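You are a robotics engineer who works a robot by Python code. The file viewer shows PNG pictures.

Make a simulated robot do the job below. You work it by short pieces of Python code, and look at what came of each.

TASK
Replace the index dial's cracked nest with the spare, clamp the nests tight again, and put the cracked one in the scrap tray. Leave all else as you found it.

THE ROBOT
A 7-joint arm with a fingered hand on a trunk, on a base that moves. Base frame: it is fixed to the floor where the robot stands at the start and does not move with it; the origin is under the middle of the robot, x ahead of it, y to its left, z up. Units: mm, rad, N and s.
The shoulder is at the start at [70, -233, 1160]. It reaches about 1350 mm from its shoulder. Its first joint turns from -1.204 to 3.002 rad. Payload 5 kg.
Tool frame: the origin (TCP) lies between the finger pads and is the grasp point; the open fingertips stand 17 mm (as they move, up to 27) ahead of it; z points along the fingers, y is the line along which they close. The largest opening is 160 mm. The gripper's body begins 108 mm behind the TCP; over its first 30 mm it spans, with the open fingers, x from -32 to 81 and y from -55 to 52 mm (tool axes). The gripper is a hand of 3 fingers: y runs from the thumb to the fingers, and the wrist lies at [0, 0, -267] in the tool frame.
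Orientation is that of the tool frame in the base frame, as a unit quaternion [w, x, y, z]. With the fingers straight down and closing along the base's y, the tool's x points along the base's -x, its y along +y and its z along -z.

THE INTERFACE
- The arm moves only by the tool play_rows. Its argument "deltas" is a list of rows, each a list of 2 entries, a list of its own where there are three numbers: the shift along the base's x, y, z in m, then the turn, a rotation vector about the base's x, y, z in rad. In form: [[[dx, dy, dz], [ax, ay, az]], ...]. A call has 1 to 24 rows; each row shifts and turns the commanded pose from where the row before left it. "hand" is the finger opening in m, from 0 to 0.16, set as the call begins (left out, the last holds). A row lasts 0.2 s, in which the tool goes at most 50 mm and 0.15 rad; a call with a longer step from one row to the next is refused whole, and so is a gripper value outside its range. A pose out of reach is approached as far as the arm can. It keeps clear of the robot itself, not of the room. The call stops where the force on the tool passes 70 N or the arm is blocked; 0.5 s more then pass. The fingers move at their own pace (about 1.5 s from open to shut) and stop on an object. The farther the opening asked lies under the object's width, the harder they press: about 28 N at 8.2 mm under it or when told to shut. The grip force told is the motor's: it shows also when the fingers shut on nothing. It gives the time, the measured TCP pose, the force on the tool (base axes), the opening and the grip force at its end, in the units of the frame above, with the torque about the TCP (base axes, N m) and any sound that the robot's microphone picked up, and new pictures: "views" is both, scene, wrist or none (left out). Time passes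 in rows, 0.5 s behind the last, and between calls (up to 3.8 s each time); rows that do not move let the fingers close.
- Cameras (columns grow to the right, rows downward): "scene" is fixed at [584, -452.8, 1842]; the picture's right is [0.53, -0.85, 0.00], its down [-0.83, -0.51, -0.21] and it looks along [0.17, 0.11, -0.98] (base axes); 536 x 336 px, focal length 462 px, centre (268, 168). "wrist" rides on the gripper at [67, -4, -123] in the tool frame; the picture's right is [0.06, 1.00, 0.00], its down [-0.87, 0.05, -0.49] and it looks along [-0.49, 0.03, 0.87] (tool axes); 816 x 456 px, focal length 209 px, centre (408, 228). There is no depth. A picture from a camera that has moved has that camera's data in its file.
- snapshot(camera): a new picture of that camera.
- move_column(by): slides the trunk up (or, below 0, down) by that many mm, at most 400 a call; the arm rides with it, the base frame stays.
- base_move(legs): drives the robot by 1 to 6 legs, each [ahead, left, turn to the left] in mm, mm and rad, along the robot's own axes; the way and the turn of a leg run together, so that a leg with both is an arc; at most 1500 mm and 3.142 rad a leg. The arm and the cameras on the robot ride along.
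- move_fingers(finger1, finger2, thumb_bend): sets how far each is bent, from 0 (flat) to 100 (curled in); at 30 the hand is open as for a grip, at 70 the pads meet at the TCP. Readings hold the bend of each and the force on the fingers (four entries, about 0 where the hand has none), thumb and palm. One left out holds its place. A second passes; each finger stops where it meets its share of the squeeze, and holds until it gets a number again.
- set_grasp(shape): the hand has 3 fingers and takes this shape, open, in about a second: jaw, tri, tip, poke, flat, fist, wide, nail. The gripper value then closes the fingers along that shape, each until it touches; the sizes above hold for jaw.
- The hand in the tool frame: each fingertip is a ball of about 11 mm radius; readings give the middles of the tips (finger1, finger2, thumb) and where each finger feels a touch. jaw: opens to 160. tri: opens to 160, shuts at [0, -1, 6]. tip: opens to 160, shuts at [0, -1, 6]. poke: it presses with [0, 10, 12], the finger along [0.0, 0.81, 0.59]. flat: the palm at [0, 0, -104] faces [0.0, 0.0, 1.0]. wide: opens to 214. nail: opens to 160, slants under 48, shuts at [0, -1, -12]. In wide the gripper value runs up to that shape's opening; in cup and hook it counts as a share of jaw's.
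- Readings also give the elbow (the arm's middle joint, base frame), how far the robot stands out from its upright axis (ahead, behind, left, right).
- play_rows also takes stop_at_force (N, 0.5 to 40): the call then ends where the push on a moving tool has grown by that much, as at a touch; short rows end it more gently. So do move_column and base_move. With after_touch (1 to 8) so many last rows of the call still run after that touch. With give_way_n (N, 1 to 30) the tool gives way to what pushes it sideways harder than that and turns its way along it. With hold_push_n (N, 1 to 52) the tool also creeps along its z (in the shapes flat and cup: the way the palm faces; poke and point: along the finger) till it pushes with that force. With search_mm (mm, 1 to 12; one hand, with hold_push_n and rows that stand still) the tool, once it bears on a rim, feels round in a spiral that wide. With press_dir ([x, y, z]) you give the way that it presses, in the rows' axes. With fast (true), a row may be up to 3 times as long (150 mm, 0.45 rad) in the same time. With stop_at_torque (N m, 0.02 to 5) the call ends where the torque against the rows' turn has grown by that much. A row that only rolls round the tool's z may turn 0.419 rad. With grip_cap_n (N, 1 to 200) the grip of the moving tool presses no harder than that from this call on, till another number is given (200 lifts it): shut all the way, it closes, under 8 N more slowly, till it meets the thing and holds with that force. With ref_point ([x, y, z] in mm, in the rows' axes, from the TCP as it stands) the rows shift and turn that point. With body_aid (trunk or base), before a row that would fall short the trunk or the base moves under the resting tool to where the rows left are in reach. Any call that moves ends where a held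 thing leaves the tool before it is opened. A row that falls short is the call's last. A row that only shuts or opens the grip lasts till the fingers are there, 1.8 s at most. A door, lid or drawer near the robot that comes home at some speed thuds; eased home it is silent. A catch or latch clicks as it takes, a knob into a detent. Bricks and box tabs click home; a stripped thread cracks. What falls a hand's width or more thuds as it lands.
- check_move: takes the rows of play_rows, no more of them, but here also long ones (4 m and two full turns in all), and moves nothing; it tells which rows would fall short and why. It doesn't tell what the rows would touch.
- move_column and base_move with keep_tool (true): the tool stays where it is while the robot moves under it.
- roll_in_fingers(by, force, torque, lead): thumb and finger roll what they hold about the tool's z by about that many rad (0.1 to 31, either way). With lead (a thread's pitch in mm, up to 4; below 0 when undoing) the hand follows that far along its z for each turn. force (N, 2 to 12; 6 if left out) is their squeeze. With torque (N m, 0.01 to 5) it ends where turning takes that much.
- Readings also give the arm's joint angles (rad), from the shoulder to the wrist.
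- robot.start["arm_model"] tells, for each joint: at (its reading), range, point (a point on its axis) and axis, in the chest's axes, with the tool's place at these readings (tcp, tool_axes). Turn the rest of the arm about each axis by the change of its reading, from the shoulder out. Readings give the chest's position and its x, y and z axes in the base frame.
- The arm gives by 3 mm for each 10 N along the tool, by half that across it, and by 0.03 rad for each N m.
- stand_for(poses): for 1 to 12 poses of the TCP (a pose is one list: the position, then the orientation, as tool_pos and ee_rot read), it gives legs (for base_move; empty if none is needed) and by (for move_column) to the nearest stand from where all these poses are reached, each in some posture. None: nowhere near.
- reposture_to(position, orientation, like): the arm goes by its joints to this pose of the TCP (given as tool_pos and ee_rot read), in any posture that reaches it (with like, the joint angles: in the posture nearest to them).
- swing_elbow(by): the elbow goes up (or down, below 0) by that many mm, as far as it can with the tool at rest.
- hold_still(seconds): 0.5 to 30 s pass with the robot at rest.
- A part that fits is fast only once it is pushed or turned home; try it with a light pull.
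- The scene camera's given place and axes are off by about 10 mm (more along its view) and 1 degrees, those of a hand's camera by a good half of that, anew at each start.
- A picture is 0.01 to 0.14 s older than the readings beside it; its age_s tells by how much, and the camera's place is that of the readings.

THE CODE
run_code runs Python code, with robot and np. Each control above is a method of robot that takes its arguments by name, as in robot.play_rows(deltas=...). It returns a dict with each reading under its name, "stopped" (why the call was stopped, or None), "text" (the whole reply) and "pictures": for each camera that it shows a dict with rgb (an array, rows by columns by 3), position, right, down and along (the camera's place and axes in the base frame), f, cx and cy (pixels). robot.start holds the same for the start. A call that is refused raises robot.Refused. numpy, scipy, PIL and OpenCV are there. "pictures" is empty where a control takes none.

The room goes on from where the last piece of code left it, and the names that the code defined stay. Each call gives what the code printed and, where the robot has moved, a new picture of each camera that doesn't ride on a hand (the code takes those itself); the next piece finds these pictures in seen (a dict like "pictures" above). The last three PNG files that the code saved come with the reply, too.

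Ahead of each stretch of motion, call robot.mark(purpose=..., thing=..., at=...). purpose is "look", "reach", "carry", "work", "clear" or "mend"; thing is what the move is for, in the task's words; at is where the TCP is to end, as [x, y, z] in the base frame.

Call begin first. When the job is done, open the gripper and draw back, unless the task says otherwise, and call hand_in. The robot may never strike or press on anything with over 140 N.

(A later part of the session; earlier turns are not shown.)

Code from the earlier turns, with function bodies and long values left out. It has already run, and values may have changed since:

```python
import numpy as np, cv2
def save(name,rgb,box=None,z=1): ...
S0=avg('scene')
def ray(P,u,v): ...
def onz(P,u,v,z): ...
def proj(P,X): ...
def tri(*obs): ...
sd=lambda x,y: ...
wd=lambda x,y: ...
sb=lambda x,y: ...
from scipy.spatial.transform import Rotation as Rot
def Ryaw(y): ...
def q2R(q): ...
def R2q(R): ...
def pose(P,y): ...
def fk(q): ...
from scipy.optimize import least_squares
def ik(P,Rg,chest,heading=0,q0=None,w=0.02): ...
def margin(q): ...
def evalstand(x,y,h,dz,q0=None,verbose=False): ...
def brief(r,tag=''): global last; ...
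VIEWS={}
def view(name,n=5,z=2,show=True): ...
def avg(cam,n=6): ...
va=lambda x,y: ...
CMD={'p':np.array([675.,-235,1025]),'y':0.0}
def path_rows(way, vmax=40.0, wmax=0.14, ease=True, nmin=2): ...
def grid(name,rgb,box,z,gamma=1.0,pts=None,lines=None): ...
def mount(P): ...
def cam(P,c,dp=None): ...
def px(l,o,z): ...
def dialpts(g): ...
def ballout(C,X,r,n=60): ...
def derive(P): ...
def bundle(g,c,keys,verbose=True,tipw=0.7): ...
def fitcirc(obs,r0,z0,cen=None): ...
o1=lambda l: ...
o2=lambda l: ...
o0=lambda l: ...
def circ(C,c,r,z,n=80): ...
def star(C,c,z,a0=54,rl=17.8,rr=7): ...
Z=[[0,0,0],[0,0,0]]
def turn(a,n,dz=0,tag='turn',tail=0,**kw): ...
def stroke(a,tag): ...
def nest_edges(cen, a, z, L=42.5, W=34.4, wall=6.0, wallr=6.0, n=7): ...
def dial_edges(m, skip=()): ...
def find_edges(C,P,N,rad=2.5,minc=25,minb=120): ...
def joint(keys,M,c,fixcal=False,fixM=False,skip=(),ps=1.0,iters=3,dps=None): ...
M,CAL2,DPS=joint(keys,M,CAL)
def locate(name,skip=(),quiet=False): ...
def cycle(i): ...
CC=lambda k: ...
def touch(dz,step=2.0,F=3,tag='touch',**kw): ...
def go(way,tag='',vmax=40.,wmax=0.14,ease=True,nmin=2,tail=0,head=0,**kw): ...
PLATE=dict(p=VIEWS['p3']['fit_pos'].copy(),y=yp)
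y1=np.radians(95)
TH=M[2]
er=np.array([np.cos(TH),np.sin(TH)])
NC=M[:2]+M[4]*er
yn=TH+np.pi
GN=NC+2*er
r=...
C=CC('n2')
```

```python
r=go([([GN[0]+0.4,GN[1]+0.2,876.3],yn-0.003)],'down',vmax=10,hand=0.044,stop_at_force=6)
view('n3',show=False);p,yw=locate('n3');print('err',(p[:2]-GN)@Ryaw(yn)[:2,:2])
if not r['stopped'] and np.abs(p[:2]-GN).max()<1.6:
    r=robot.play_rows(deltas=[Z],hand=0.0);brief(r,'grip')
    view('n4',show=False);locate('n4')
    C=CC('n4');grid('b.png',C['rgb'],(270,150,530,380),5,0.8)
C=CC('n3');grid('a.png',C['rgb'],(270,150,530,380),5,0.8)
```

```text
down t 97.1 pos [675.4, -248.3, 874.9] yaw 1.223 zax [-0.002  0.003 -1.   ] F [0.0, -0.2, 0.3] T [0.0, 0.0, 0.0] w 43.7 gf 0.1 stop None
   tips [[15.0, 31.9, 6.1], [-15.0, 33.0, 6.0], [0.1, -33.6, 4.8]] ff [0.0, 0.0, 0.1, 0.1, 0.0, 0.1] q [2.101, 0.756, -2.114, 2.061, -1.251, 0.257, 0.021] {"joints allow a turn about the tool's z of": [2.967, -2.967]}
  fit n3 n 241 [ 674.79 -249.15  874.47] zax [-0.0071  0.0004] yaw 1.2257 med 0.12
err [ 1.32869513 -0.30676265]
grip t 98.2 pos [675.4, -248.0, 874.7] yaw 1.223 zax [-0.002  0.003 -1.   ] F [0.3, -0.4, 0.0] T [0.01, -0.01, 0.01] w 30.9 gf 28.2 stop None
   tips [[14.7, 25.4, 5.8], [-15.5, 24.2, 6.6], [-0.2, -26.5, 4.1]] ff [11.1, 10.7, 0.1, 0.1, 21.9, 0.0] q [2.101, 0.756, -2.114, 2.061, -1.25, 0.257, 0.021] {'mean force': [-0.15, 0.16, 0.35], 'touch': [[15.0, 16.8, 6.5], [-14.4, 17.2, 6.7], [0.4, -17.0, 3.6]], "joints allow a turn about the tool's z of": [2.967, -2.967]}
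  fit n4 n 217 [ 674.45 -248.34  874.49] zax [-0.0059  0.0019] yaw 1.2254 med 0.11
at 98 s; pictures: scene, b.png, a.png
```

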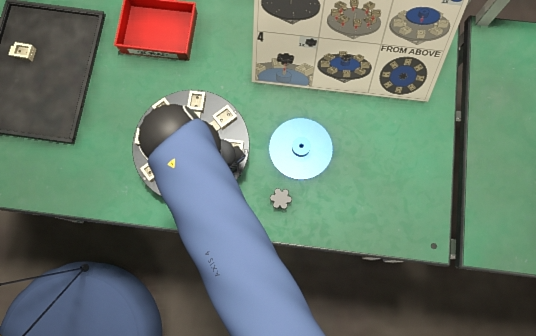

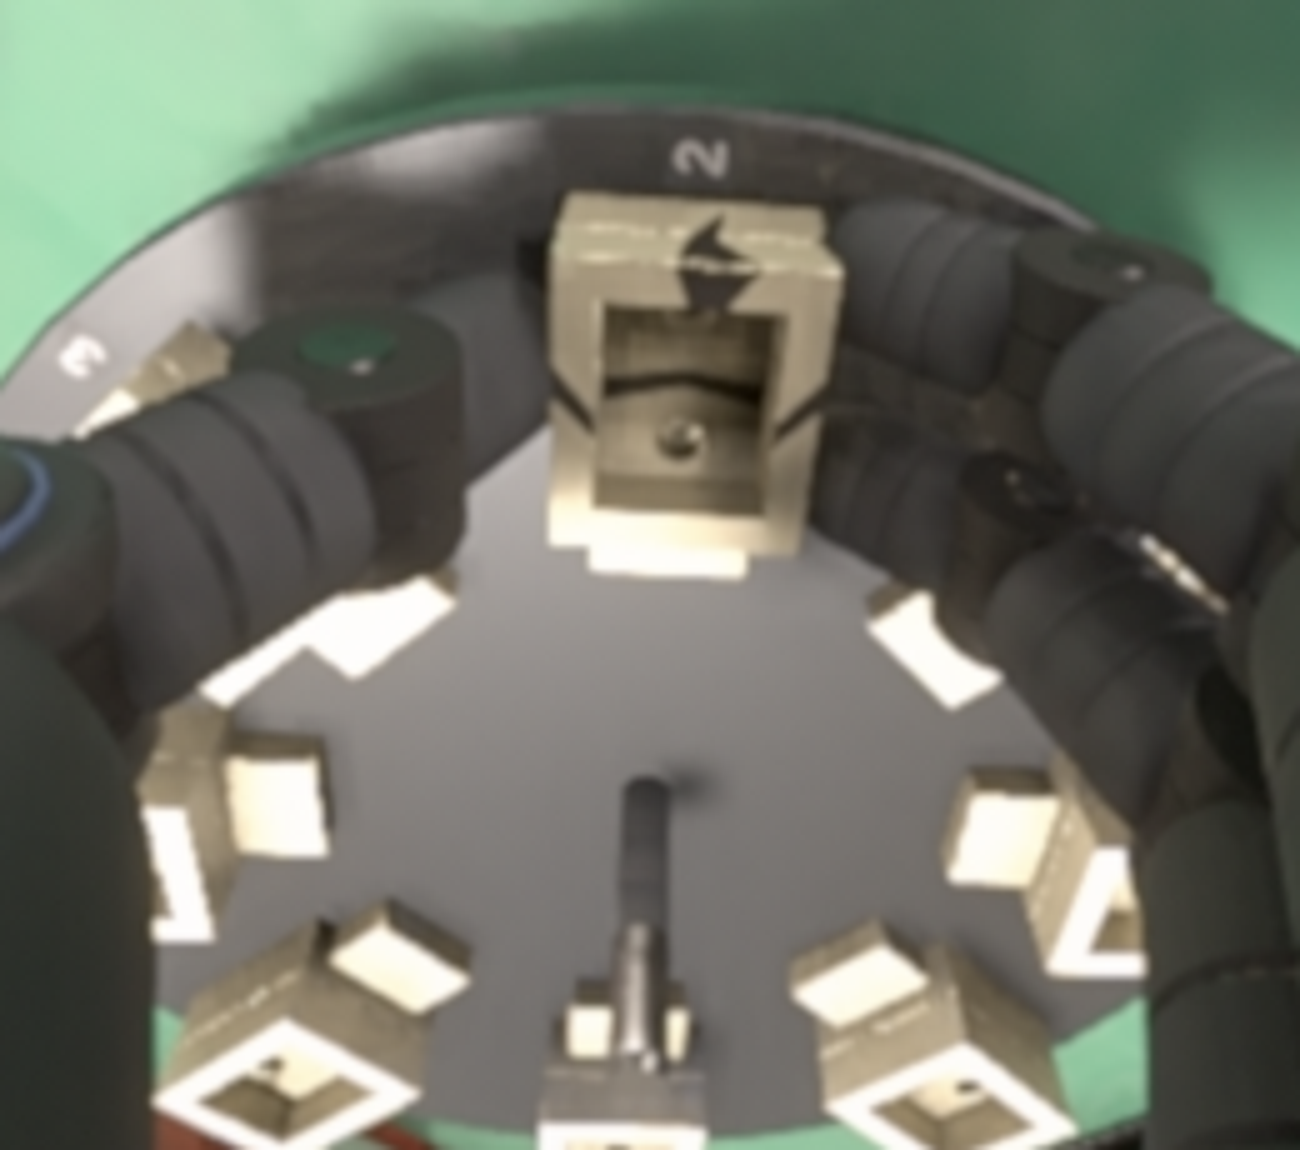

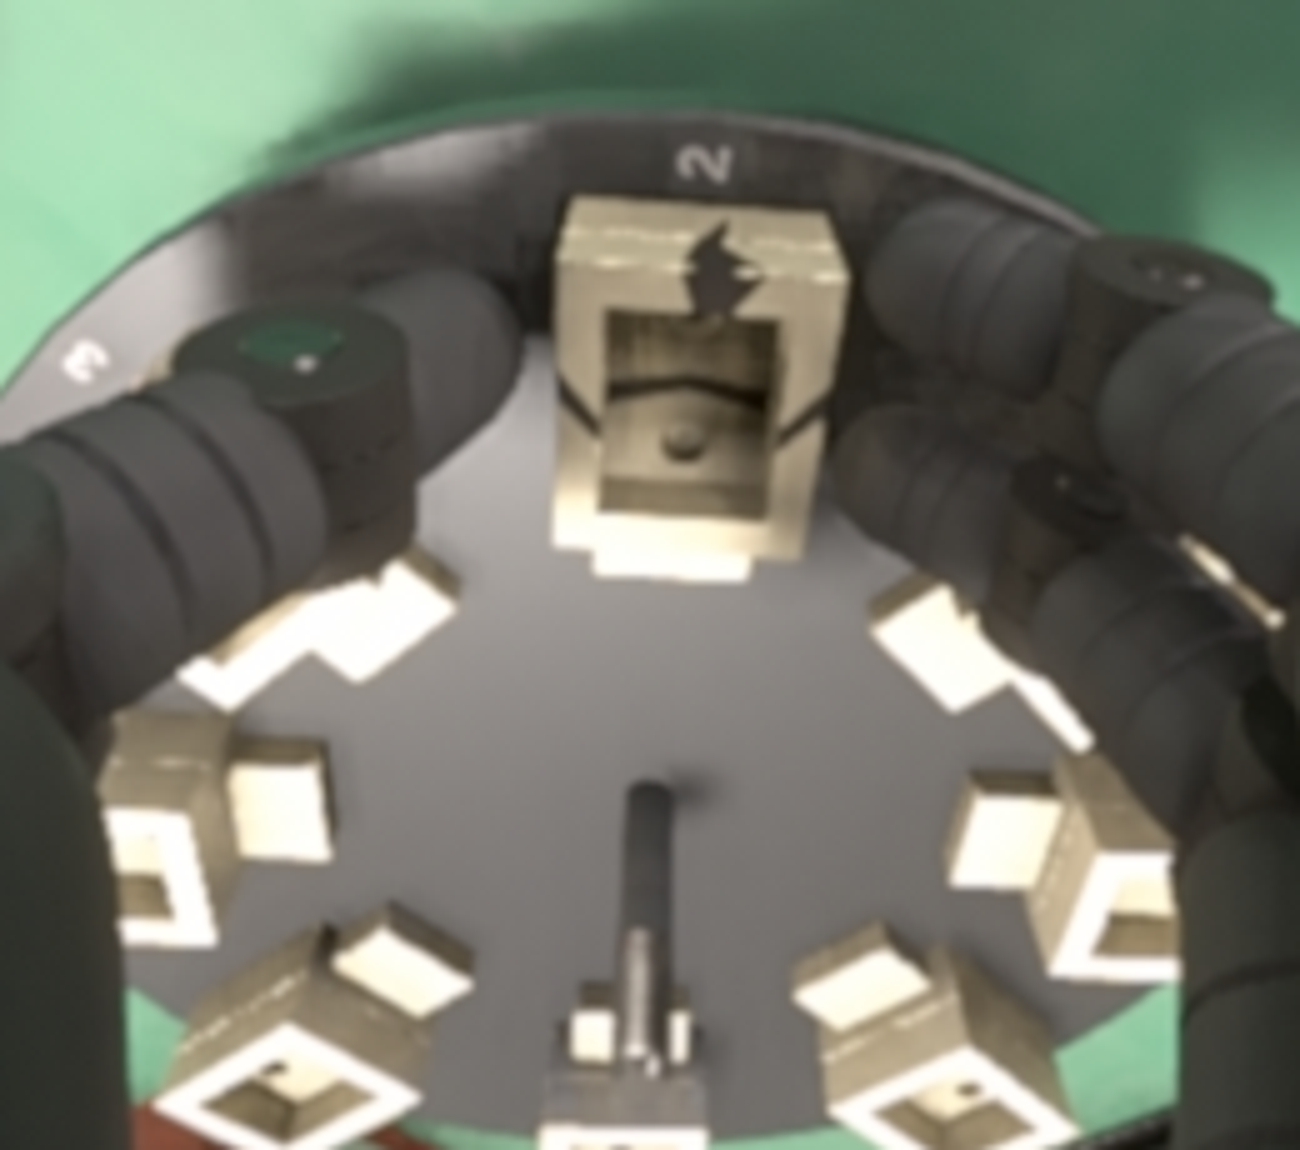

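```python
NEST=dict(p=VIEWS['n4']['fit_pos'].copy(),R=VIEWS['n4']['fit_R'].copy())
print('tray corners',onz(CC('n1'),777/2,808/2,845).round(1),onz(CC('n1'),627/2,731/2,845).round(1),onz(CC('p1'),131/2,413/2,845).round(1),onz(CC('p1'),303/2,637/2,845).round(1),onz(CC('p1'),402/2,430/2,845).round(1))
print('spare',tri((CC('v1'),700+620/12,165+430/12),(CC('p1'),601/2,774/2),(CC('n1'),934/2,850/2)))
robot.mark(purpose='carry',thing='cracked nest: into the scrap tray',at=[912,88,825])
r=go([(CMD['p']+[0,0,24],CMD['y'])],'lift',vmax=4,ease=False,stop_at_force=14)
view('n5',show=False);locate('n5',skip=(0,))
C=CC('n5');grid('b.png',C['rgb'],(270,130,530,380),5,0.8)
```

```text
tray corners [813.4 132.7 845. ] [885.2 -20.4 845. ] [1007.6   36.4  845. ] [934.5 193.9 845. ] [885.6 -20.7 845. ]
spare (array([690.7, 335.8, 823.8]), array([1.2, 0.4, 1. ]))
lift t 99.9 pos [675.4, -248.6, 899.3] yaw 1.223 zax [-0.001  0.004 -1.   ] F [-0.4, 0.3, -0.1] T [0.0, -0.01, -0.01] w 30.9 gf 27.9 stop None
   tips [[14.7, 25.4, 5.8], [-15.5, 24.2, 6.6], [0.2, -25.3, 3.2]] ff [13.1, 12.9, 0.0, 0.0, 25.9, 0.0] q [2.136, 0.754, -2.11, 2.058, -1.265, 0.293, 0.016] {'touch': [[15.3, 16.6, 4.6], [-14.8, 17.3, 6.7], [0.0, -16.9, 4.1]], "joints allow a turn about the tool's z of": [2.967, -2.967]}
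  fit n5 n 206 [ 675.53 -248.7   898.86] zax [-0.0054  0.0016] yaw 1.2251 med 0.11
at 100 s; pictures: scene, b.png
```

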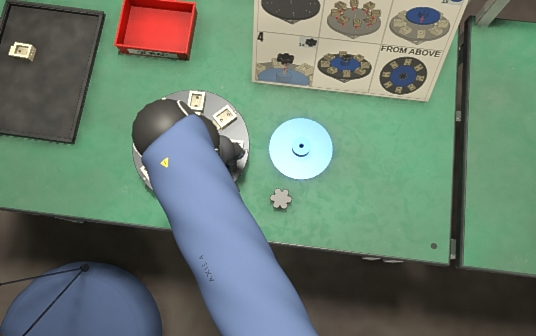

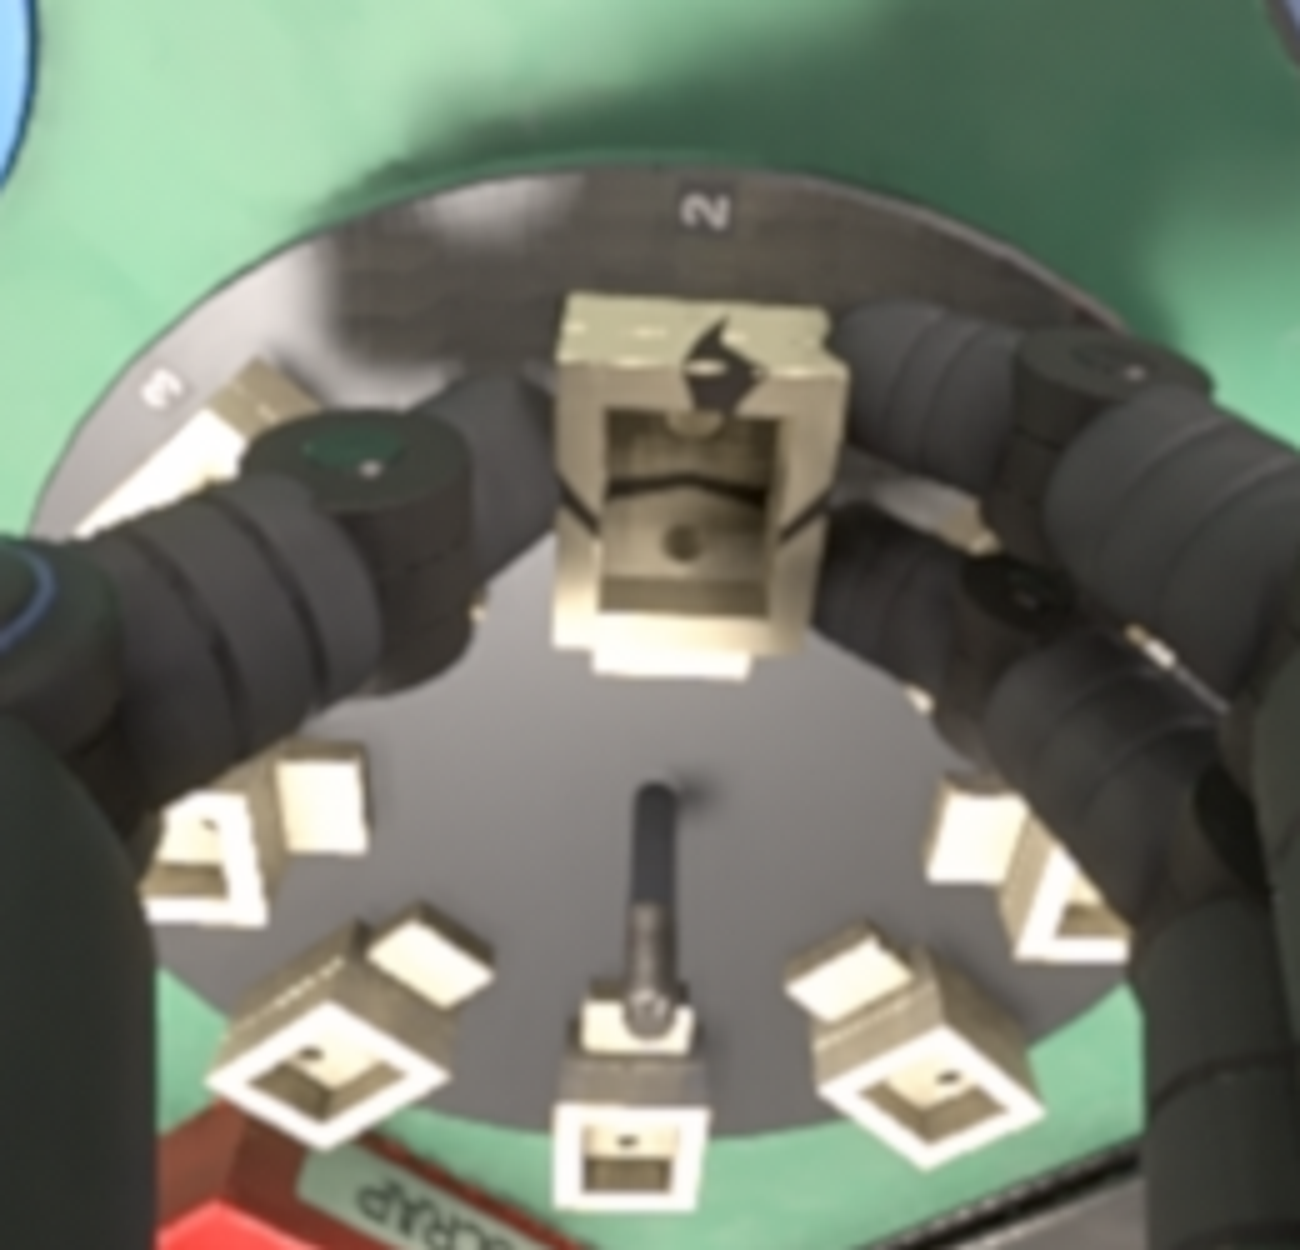

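```python
y2=np.radians(100)
way=[([682,-238,940],np.radians(71)),([720,-185,955],np.radians(76)),([880,45,935],np.radians(96)),([908,84,890],y2),([910,86,838],y2)]
rows,_=path_rows(way,38);cm=robot.check_move(deltas=rows);print(len(rows),cm['text'])
if 'would fall short' not in cm:
    r=go(way,'carry',vmax=38)
    if not r['stopped']:
        r=touch(-22,2.5,3)
        view('t1');print(derive(VIEWS['t1'])['tool_pos'])
```

```text
15 every row is in reach
fingertips at the last pose, as now bent (base frame): [[887.0, 66.0, 831.0], [882.0, 96.0, 831.0], [934.0, 90.0, 833.0]]
carry t 103.8 pos [910.5, 87.1, 838.3] yaw 1.742 zax [-0.003  0.003 -1.   ] F [-0.7, 0.3, -0.9] T [-0.02, -0.01, -0.02] w 30.9 gf 28.0 stop None
   tips [[14.7, 25.4, 5.8], [-15.5, 24.2, 6.6], [0.2, -25.3, 3.2]] ff [12.5, 12.9, 0.1, 0.0, 25.5, 0.0] q [1.904, 0.019, -2.142, 1.192, -1.155, 0.51, -0.559] {'touch': [[15.5, 16.8, 3.9], [-14.6, 16.8, 5.5], [0.0, -17.8, 3.7]], "joints allow a turn about the tool's z of": [3.665, -2.793]}
touch t 105.9 pos [909.6, 86.2, 823.6] yaw 1.742 zax [-0.004  0.001 -1.   ] F [0.7, -0.2, 0.8] T [-0.02, 0.03, 0.02] w 30.8 gf 28.3 stop stopped in row 8: the force on the tool changed by as much as was asked; the commanded pose now lies on the row's line, as far along as the tool got
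   tips [[14.7, 25.4, 5.8], [-14.2, 23.9, 5.5], [0.2, -25.3, 3.2]] ff [12.6, 14.1, 0.0, 0.0, 26.7, 0.1] q [1.885, 0.021, -2.143, 1.192, -1.147, 0.494, -0.555] {'touch': [[15.0, 16.3, 4.6], [-14.7, 17.7, 6.6], [-0.3, -17.0, 4.3]], "joints allow a turn about the tool's z of": [3.665, -2.793], 'stopped in row 8': "the force on the tool changed by as much as was asked; the commanded pose now lies on the row's line, as far along as the tool got"}
[911.08256601  85.87599507 822.01962634]
at 106 s; pictures: scene, t1.png
```

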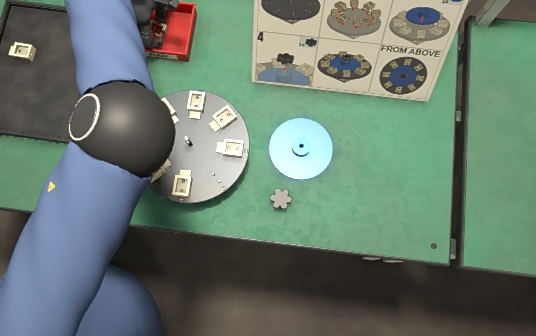

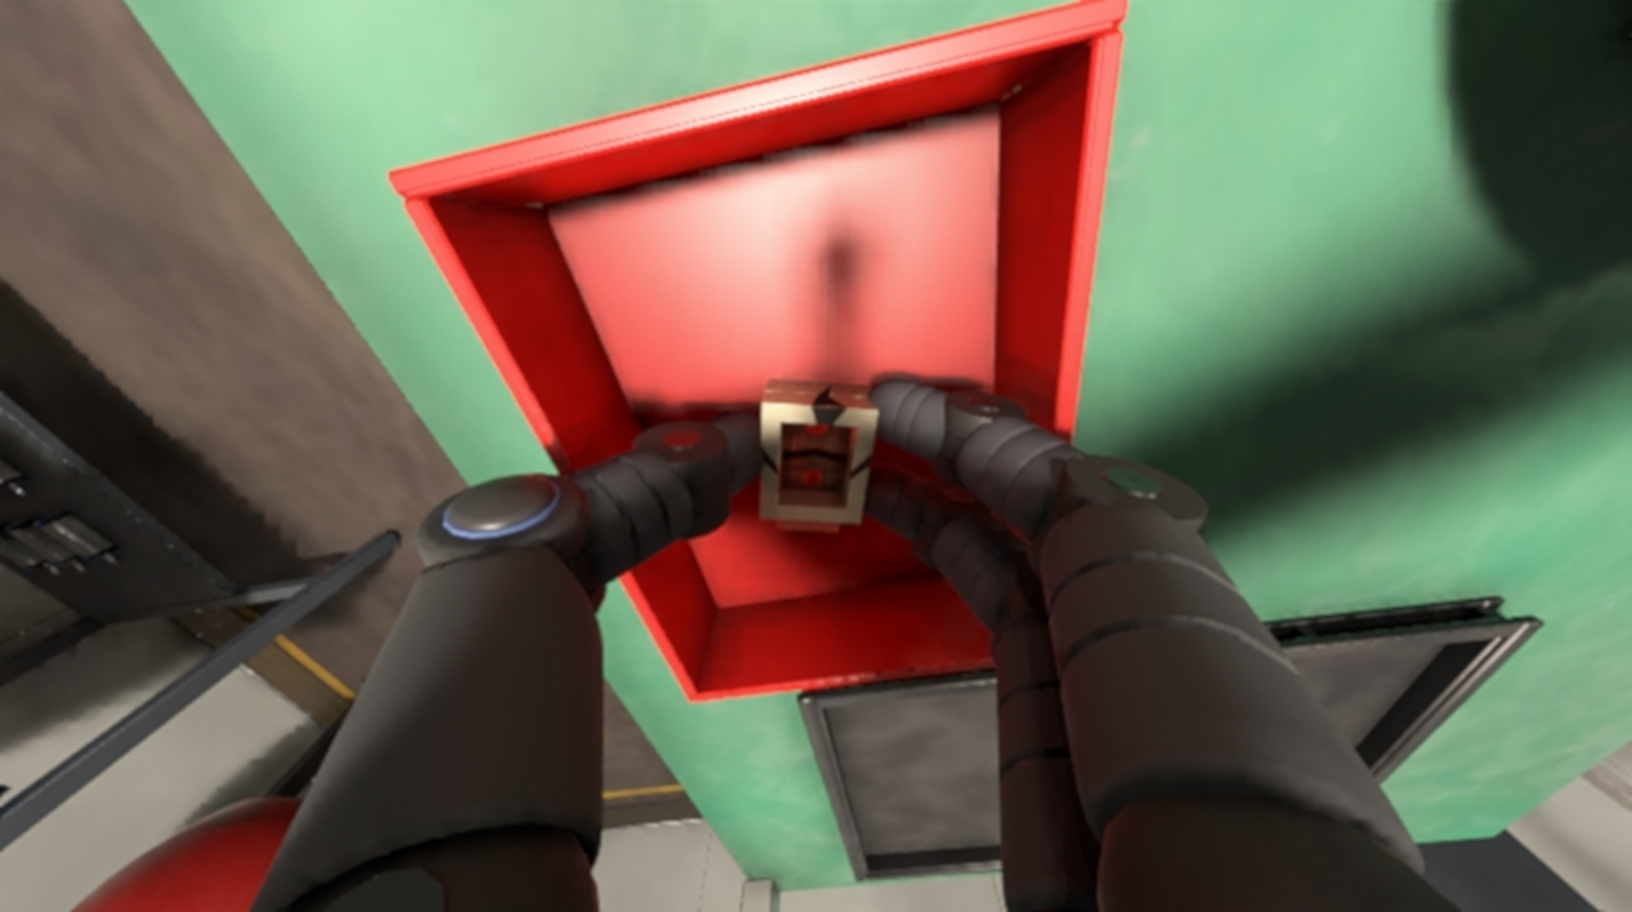

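```python
cs=np.array([onz(CC('v1'),700+x/12,165+y/12,825) for x,y in[(472,355),(860,265),(748,500),(372,585)]]);print(cs.round(1),cs.mean(0))
d1=(cs[1]-cs[0]+cs[2]-cs[3])/2;ys=np.arctan2(d1[1],d1[0]);print(np.degrees(ys),np.linalg.norm(d1))
cs2=np.array([onz(S0,x/16,25+y/16,835) for x,y in[(243,268),(515,318),(440,530),(180,490)]]);d2=cs2[0]-cs2[1];print(np.degrees(np.arctan2(d2[1],d2[0])))
ys=np.radians(114);SP=np.array([690.7,335.8])
CMD['p']=np.array([910.,86,823])
robot.mark(purpose='clear',thing='cracked nest',at=[910,86,885])
r=robot.play_rows(deltas=[Z],hand=0.042);brief(r,'open')
robot.mark(purpose='reach',thing='spare nest',at=[691,334,823])
gs=SP+2*np.array([-np.cos(ys),-np.sin(ys)])
way=[([910,86,880],y2),([870,135,905],np.radians(103)),([712,312,892],np.radians(113)),([gs[0],gs[1],862],ys)]
rows,_=path_rows(way,34);cm=robot.check_move(deltas=rows);print(len(rows),cm['text'])
if 'would fall short' not in cm:
    r=go(way,'to spare',vmax=34,tail=1)
    view('s_1');print(derive(VIEWS['s_1'])['tool_pos'])
```

```text
[[683.  305.2 825. ]
 [667.3 346.4 825. ]
 [699.9 362.  825. ]
 [716.2 320.1 825. ]] [691.58092788 333.4133814  825.        ]
111.10148617193316 44.55366739391648
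110.68213706472606
open t 107.4 pos [909.3, 85.8, 823.6] yaw 1.742 zax [-0.003  0.003 -1.   ] F [-0.1, -0.3, 1.0] T [0.01, -0.02, 0.0] w 41.1 gf 0.0 stop None
   tips [[14.7, 30.0, 6.3], [-15.7, 29.3, 6.3], [0.1, -30.4, 4.1]] ff [0.9, 0.1, 0.0, 0.0, 0.3, 0.1] q [1.887, 0.021, -2.142, 1.196, -1.145, 0.49, -0.553] {'mean force': [-0.01, 0.14, 0.66], 'touch': [[18.0, 63.5, -23.0], None, [-2.9, -59.5, -23.5]], "joints allow a turn about the tool's z of": [3.665, -2.793]}
13 every row is in reach
fingertips at the last pose, as now bent (base frame): [[670.0, 307.0, 856.0], [659.0, 335.0, 856.0], [720.0, 346.0, 858.0]]
to spare t 111.1 pos [690.4, 333.4, 861.5] yaw 1.989 zax [ 0.001  0.004 -1.   ] F [0.7, -0.7, 0.0] T [-0.04, -0.03, 0.02] w 43.2 gf 0.1 stop None
   tips [[14.7, 30.9, 6.3], [-14.9, 31.5, 5.6], [-0.4, -33.4, 4.4]] ff [0.0, 0.0, 0.1, 0.0, 0.0, 0.0] q [1.957, -0.23, -1.937, 1.405, -1.173, 0.44, -0.335] {"joints allow a turn about the tool's z of": [3.316, -2.094]}
[692.35186514 333.18558572 861.84338327]
at 111 s; pictures: scene, s_1.png
```

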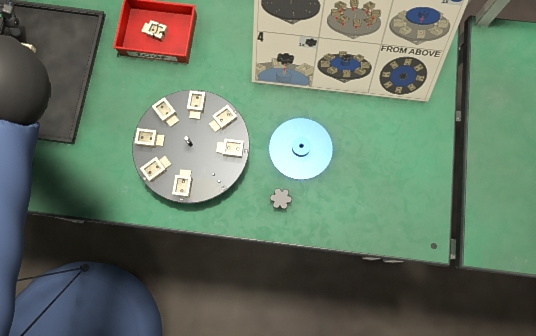

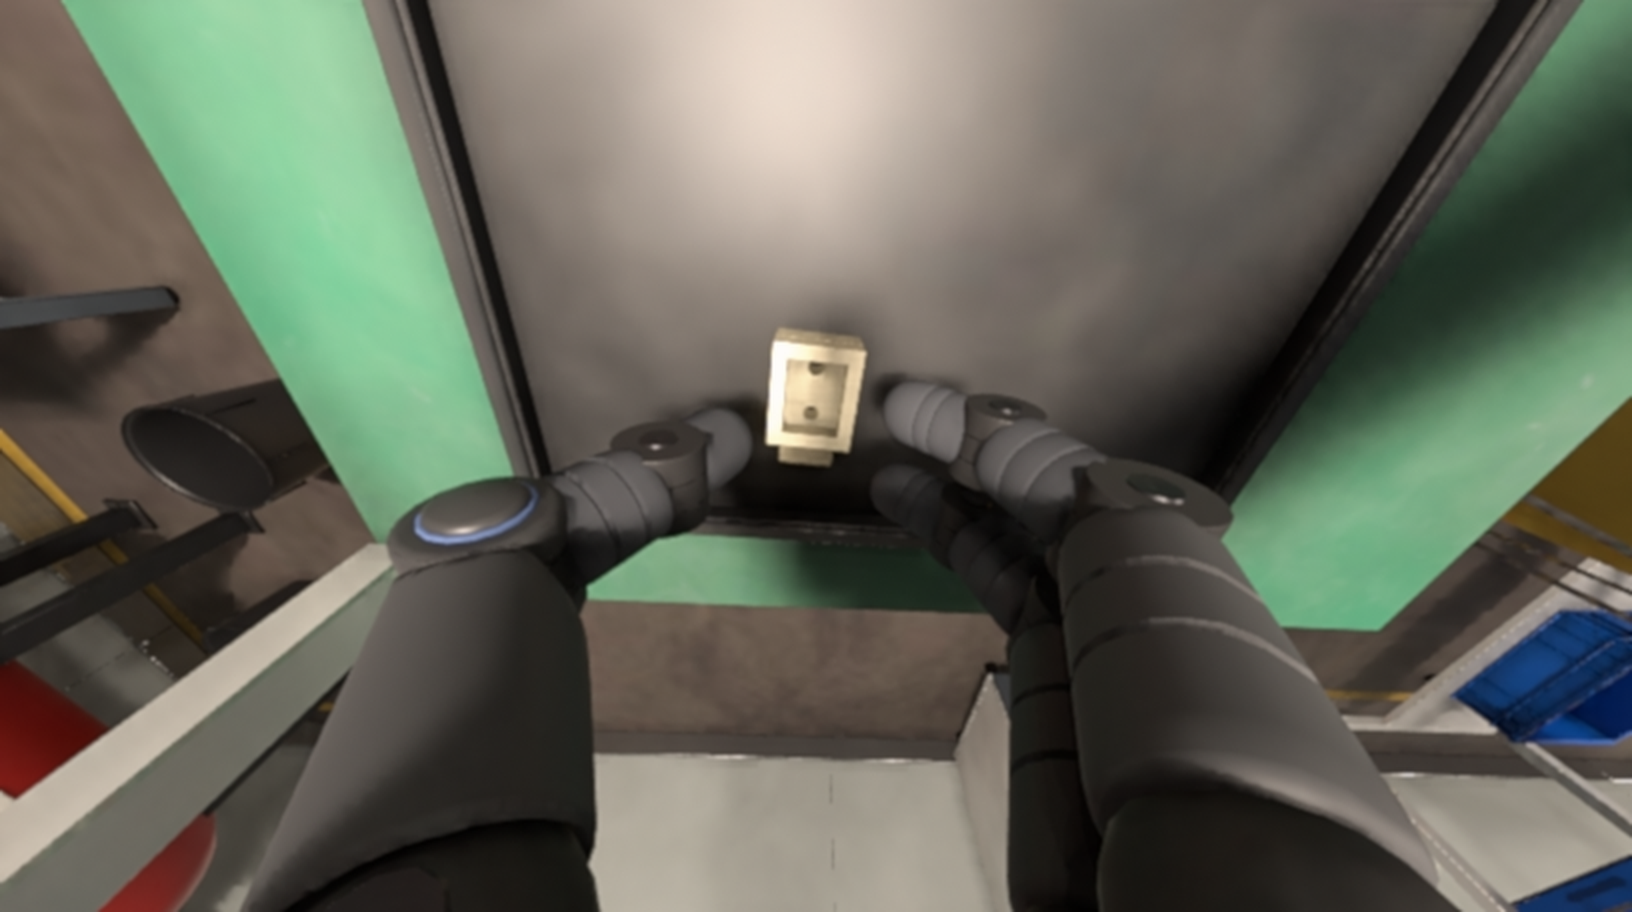

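```python
def fit_nest(C,x0,zprior=None,zs=1.0,full=False,show=None,box=(360,150,460,280),minb=90):
    # x: cx,cy,ztop,a(outward), [tilt rx, ry], bias
    x=np.r_[x0,0,0,0.3]
    def pts(x):
        P,N=nest_edges([0,0],x[3],0,*M[5:9],n=11);Rm=Rot.from_rotvec([x[4],x[5],0]).as_matrix()
        return P@Rm.T+x[:3],N
    for it in range(4):
        P,N=pts(x);q,n,ok=find_edges(C,P,N,rad=[3,2,1.5,1.5][it],minc=16,minb=minb)
        f=lambda x:np.r_[((((q-proj(C,pts(x)[0]))*n).sum(1)-x[6])/0.3)[ok],0 if zprior is None else (x[2]-zprior)/zs,x[4:6]/(0.03 if full else 1e-4),(x[6]-.25)/.3]
        s=least_squares(f,x,loss='soft_l1',x_scale='jac');x=s.x
    if show: grid(show,C['rgb'],box,9,0.9,pts=proj(C,pts(x)[0])[ok])
    print('nest',x[:3].round(2),'a',np.degrees(x[3]).round(2),'tilt',x[4:6].round(3),'bias',x[6].round(2),'n',ok.sum(),'med',(np.median(np.abs(s.fun))*.3).round(2))
    return x
C=CC('s_1')
cs=np.array([onz(C,x/2,y/2,825) for x,y in[(773,340),(865,351),(849,452),(767,443)]]);print(cs.round(1),cs.mean(0))
d1=(cs[3]-cs[0]+cs[2]-cs[1])/2;a0=np.arctan2(d1[1],d1[0])-np.pi
xs=fit_nest(C,np.r_[cs.mean(0),a0],825,2,show='a.png')
S1=avg('scene',3)
im=np.concatenate([S0['rgb'][0:75,100:215],S1['rgb'][0:75,100:215]],0);save('b.png',im,None,7)
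```

```text
[[719.3 316.3 825. ]
 [687.6 303.7 825. ]
 [670.9 343.3 825. ]
 [703.1 355.9 825. ]] [695.22252641 329.80702022 825.        ]
nest [695.42 329.38 826.56] a -68.12 tilt [-0. -0.] bias 0.35 n 87 med 0.13
at 111 s; pictures: a.png, b.png
```

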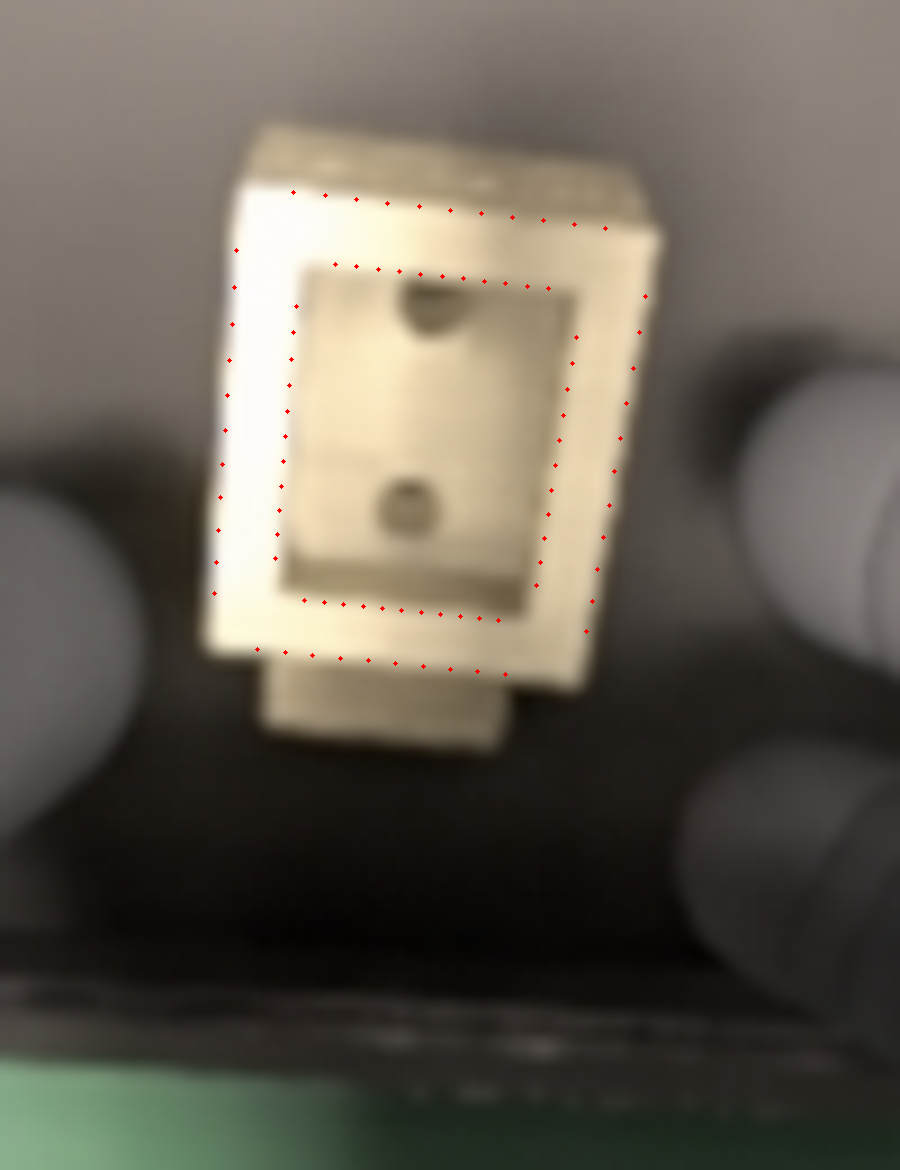

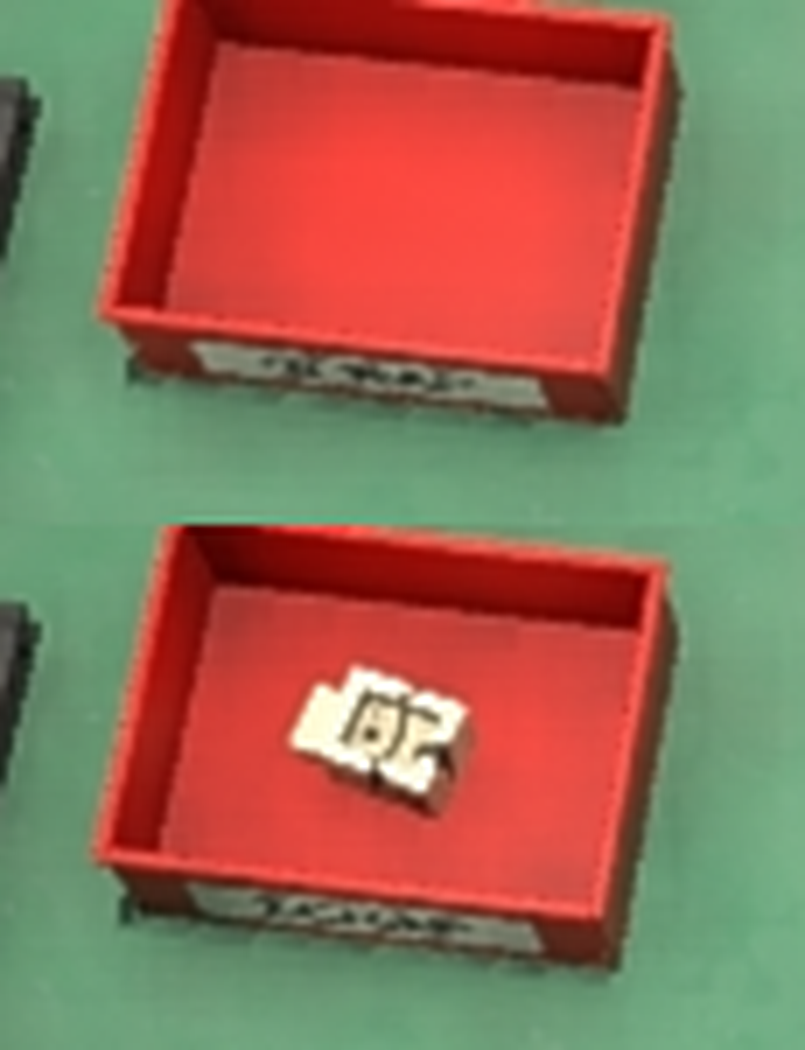

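```python
V=VIEWS['s_1'];ywv=np.arctan2(-V['R'][1,0],-V['R'][0,0])
tg=np.r_[xs[:2]+2.3*np.array([np.cos(xs[3]),np.sin(xs[3])]),xs[2]-2.3]
dl=tg-V['tool_pos'];dy=(xs[3]+np.pi)-ywv;print(dl,dy)
e=CMD['p']+dl;ye=CMD['y']+dy
r=go([(np.r_[e[:2],e[2]+20],ye),(e,ye)],'down',vmax=12,hand=0.048)
view('s_2',show=False);V=derive(VIEWS['s_2']);print(V['tool_pos'])
xs2=fit_nest(CC('s_2'),xs[:4],xs[2],2,show='a.png')
print('in tool',V['R'].T@(xs2[:3]-V['tool_pos']),np.degrees(xs2[3]+np.pi-np.arctan2(-V['R'][1,0],-V['R'][0,0])))
V=VIEWS['n4'];print('ref',V['fit_R'].T@(np.r_[NC,M[3]]-V['fit_pos']))
```

```text
[  3.93026809  -5.93850326 -37.58392862] -0.038992543189639406
down t 112.5 pos [694.9, 328.0, 824.4] yaw 1.951 zax [-0.003 -0.001 -1.   ] F [-0.1, 0.3, 0.1] T [0.03, 0.01, -0.02] w 49.1 gf 0.0 stop None
   tips [[15.1, 35.2, 6.3], [-15.1, 34.4, 6.1], [0.1, -35.9, 5.6]] ff [0.0, 0.1, 0.0, 0.1, 0.1, 0.1] q [1.909, -0.229, -1.96, 1.401, -1.161, 0.398, -0.302] {"joints allow a turn about the tool's z of": [3.316, -2.269]}
[695.15829346 328.01721804 823.3543462 ]
nest [693.76 331.31 825.11] a -67.94 tilt [-0.  0.] bias 0.39 n 50 med 0.15
in tool [-3.57421435  0.07230903 -1.76878179] 0.16854540233961968
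ref [-2.67395467 -0.27336604 -2.87519019]
at 113 s; pictures: scene, a.png
```

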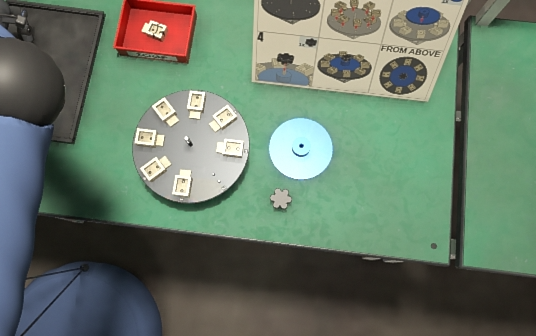

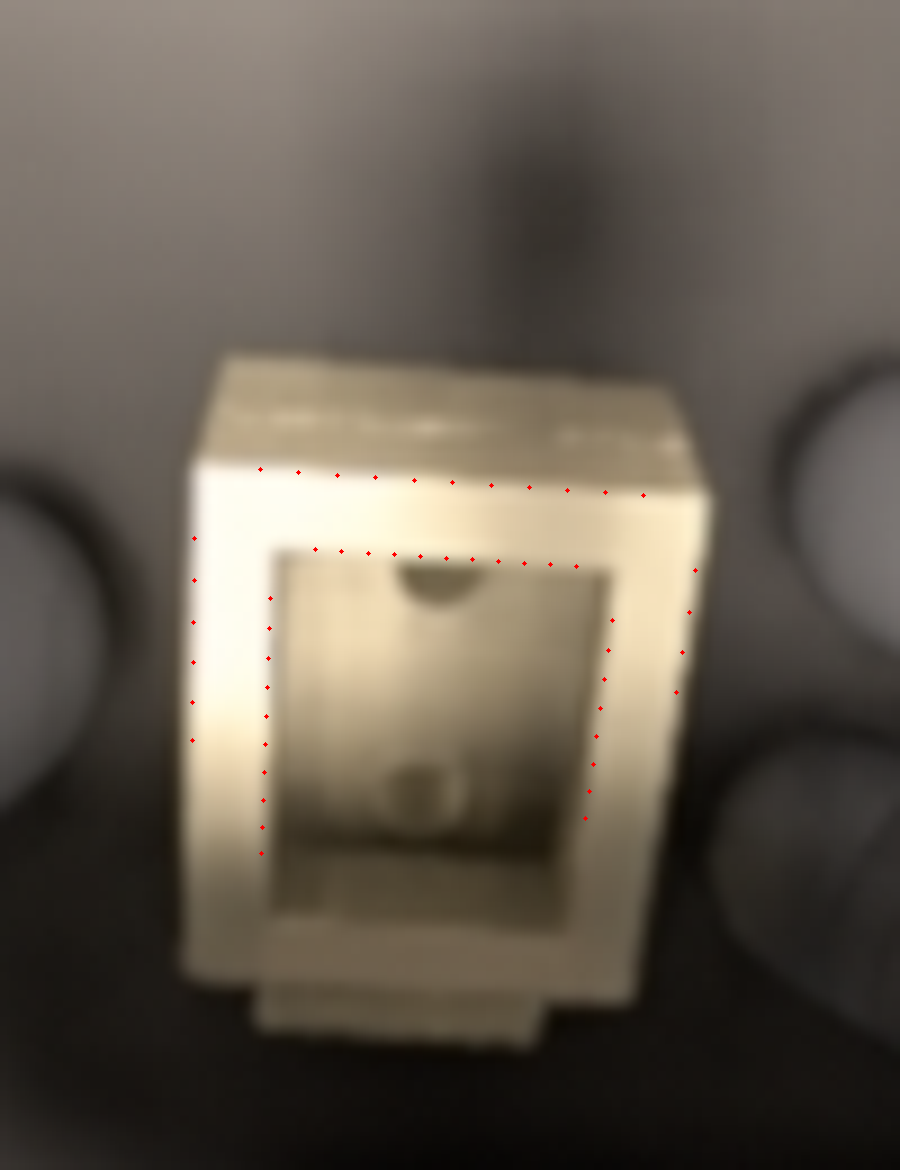

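```python
dl=np.array([-0.55,1.3,-0.7])
r=robot.play_rows(deltas=[[list(dl/1000),[0,0,0]],Z,Z,Z],hand=0.0);CMD['p']+=dl;brief(r,'grip')
view('s_3',show=False);V=derive(VIEWS['s_3'])
xs3=fit_nest(CC('s_3'),xs2[:4],xs2[2],2,show='a.png',minb=60)
print('in tool',V['R'].T@(xs3[:3]-V['tool_pos']),np.degrees(xs3[3]+np.pi-np.arctan2(-V['R'][1,0],-V['R'][0,0])))
assert 29<r['width']<35
robot.mark(purpose='carry',thing='spare nest: onto the pins of station 2',at=[float(GN[0]),float(GN[1]),875])
p=CMD['p'].copy();yy=CMD['y']
way=[(p+[0,0,35],yy),([688,250,925],np.radians(104)),([672,-130,950],np.radians(78)),([674,-230,935],np.radians(71)),([GN[0],GN[1],897],yn)]
rows,_=path_rows(way,38);cm=robot.check_move(deltas=rows);print(len(rows),cm['text'])
if 'would fall short' not in cm:
    r=go(way,'carry',vmax=38,head=1,tail=2)
    view('m1');locate('m1',skip=(0,))
```

```text
grip t 113.8 pos [694.4, 327.5, 824.3] yaw 1.951 zax [-0.003 -0.001 -1.   ] F [0.2, -0.1, -0.9] T [0.01, 0.05, 0.0] w 30.9 gf 27.5 stop None
   tips [[14.7, 25.8, 6.2], [-15.2, 24.8, 5.5], [0.2, -28.1, 4.9]] ff [1.8, 2.5, 0.1, 0.0, 4.4, 0.0] q [1.908, -0.23, -1.96, 1.4, -1.161, 0.398, -0.302] {'mean force': [-0.01, -0.26, 0.28], 'touch': [[15.2, 16.9, 6.2], [-14.6, 15.9, 5.7], [0.1, -18.0, 5.4]], "joints allow a turn about the tool's z of": [3.316, -2.269]}
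nest [694.42 331.31 826.44] a -68.5 tilt [-0. -0.] bias 0.39 n 69 med 0.17
in tool [-2.54438378 -1.27081884 -1.87541098] -0.3726845118291892
19 every row is in reach
fingertips at the last pose, as now bent (base frame): [[645.0, -254.0, 891.0], [656.0, -226.0, 891.0], [701.0, -258.0, 892.0]]
carry t 119.0 pos [676.7, -247.8, 894.8] yaw 1.218 zax [ 0.001  0.006 -1.   ] F [0.5, 0.0, 0.0] T [0.01, 0.03, 0.01] w 30.6 gf 28.1 stop None
   tips [[15.3, 25.8, 4.7], [-14.6, 24.4, 7.0], [0.0, -25.8, 4.2]] ff [12.0, 12.8, 0.0, 0.0, 24.9, 0.0] q [2.126, 0.756, -2.107, 2.058, -1.265, 0.283, 0.019] {'mean force': [-0.08, -0.29, -0.42], 'touch': [[14.4, 17.4, 4.9], [-14.8, 17.3, 5.5], [-0.1, -16.4, 4.2]], "joints allow a turn about the tool's z of": [2.967, -2.967]}
  fit m1 n 203 [ 675.8  -249.46  894.42] zax [-0.0041  0.0015] yaw 1.2226 med 0.11
at 119 s; pictures: scene, a.png, m1.png
```

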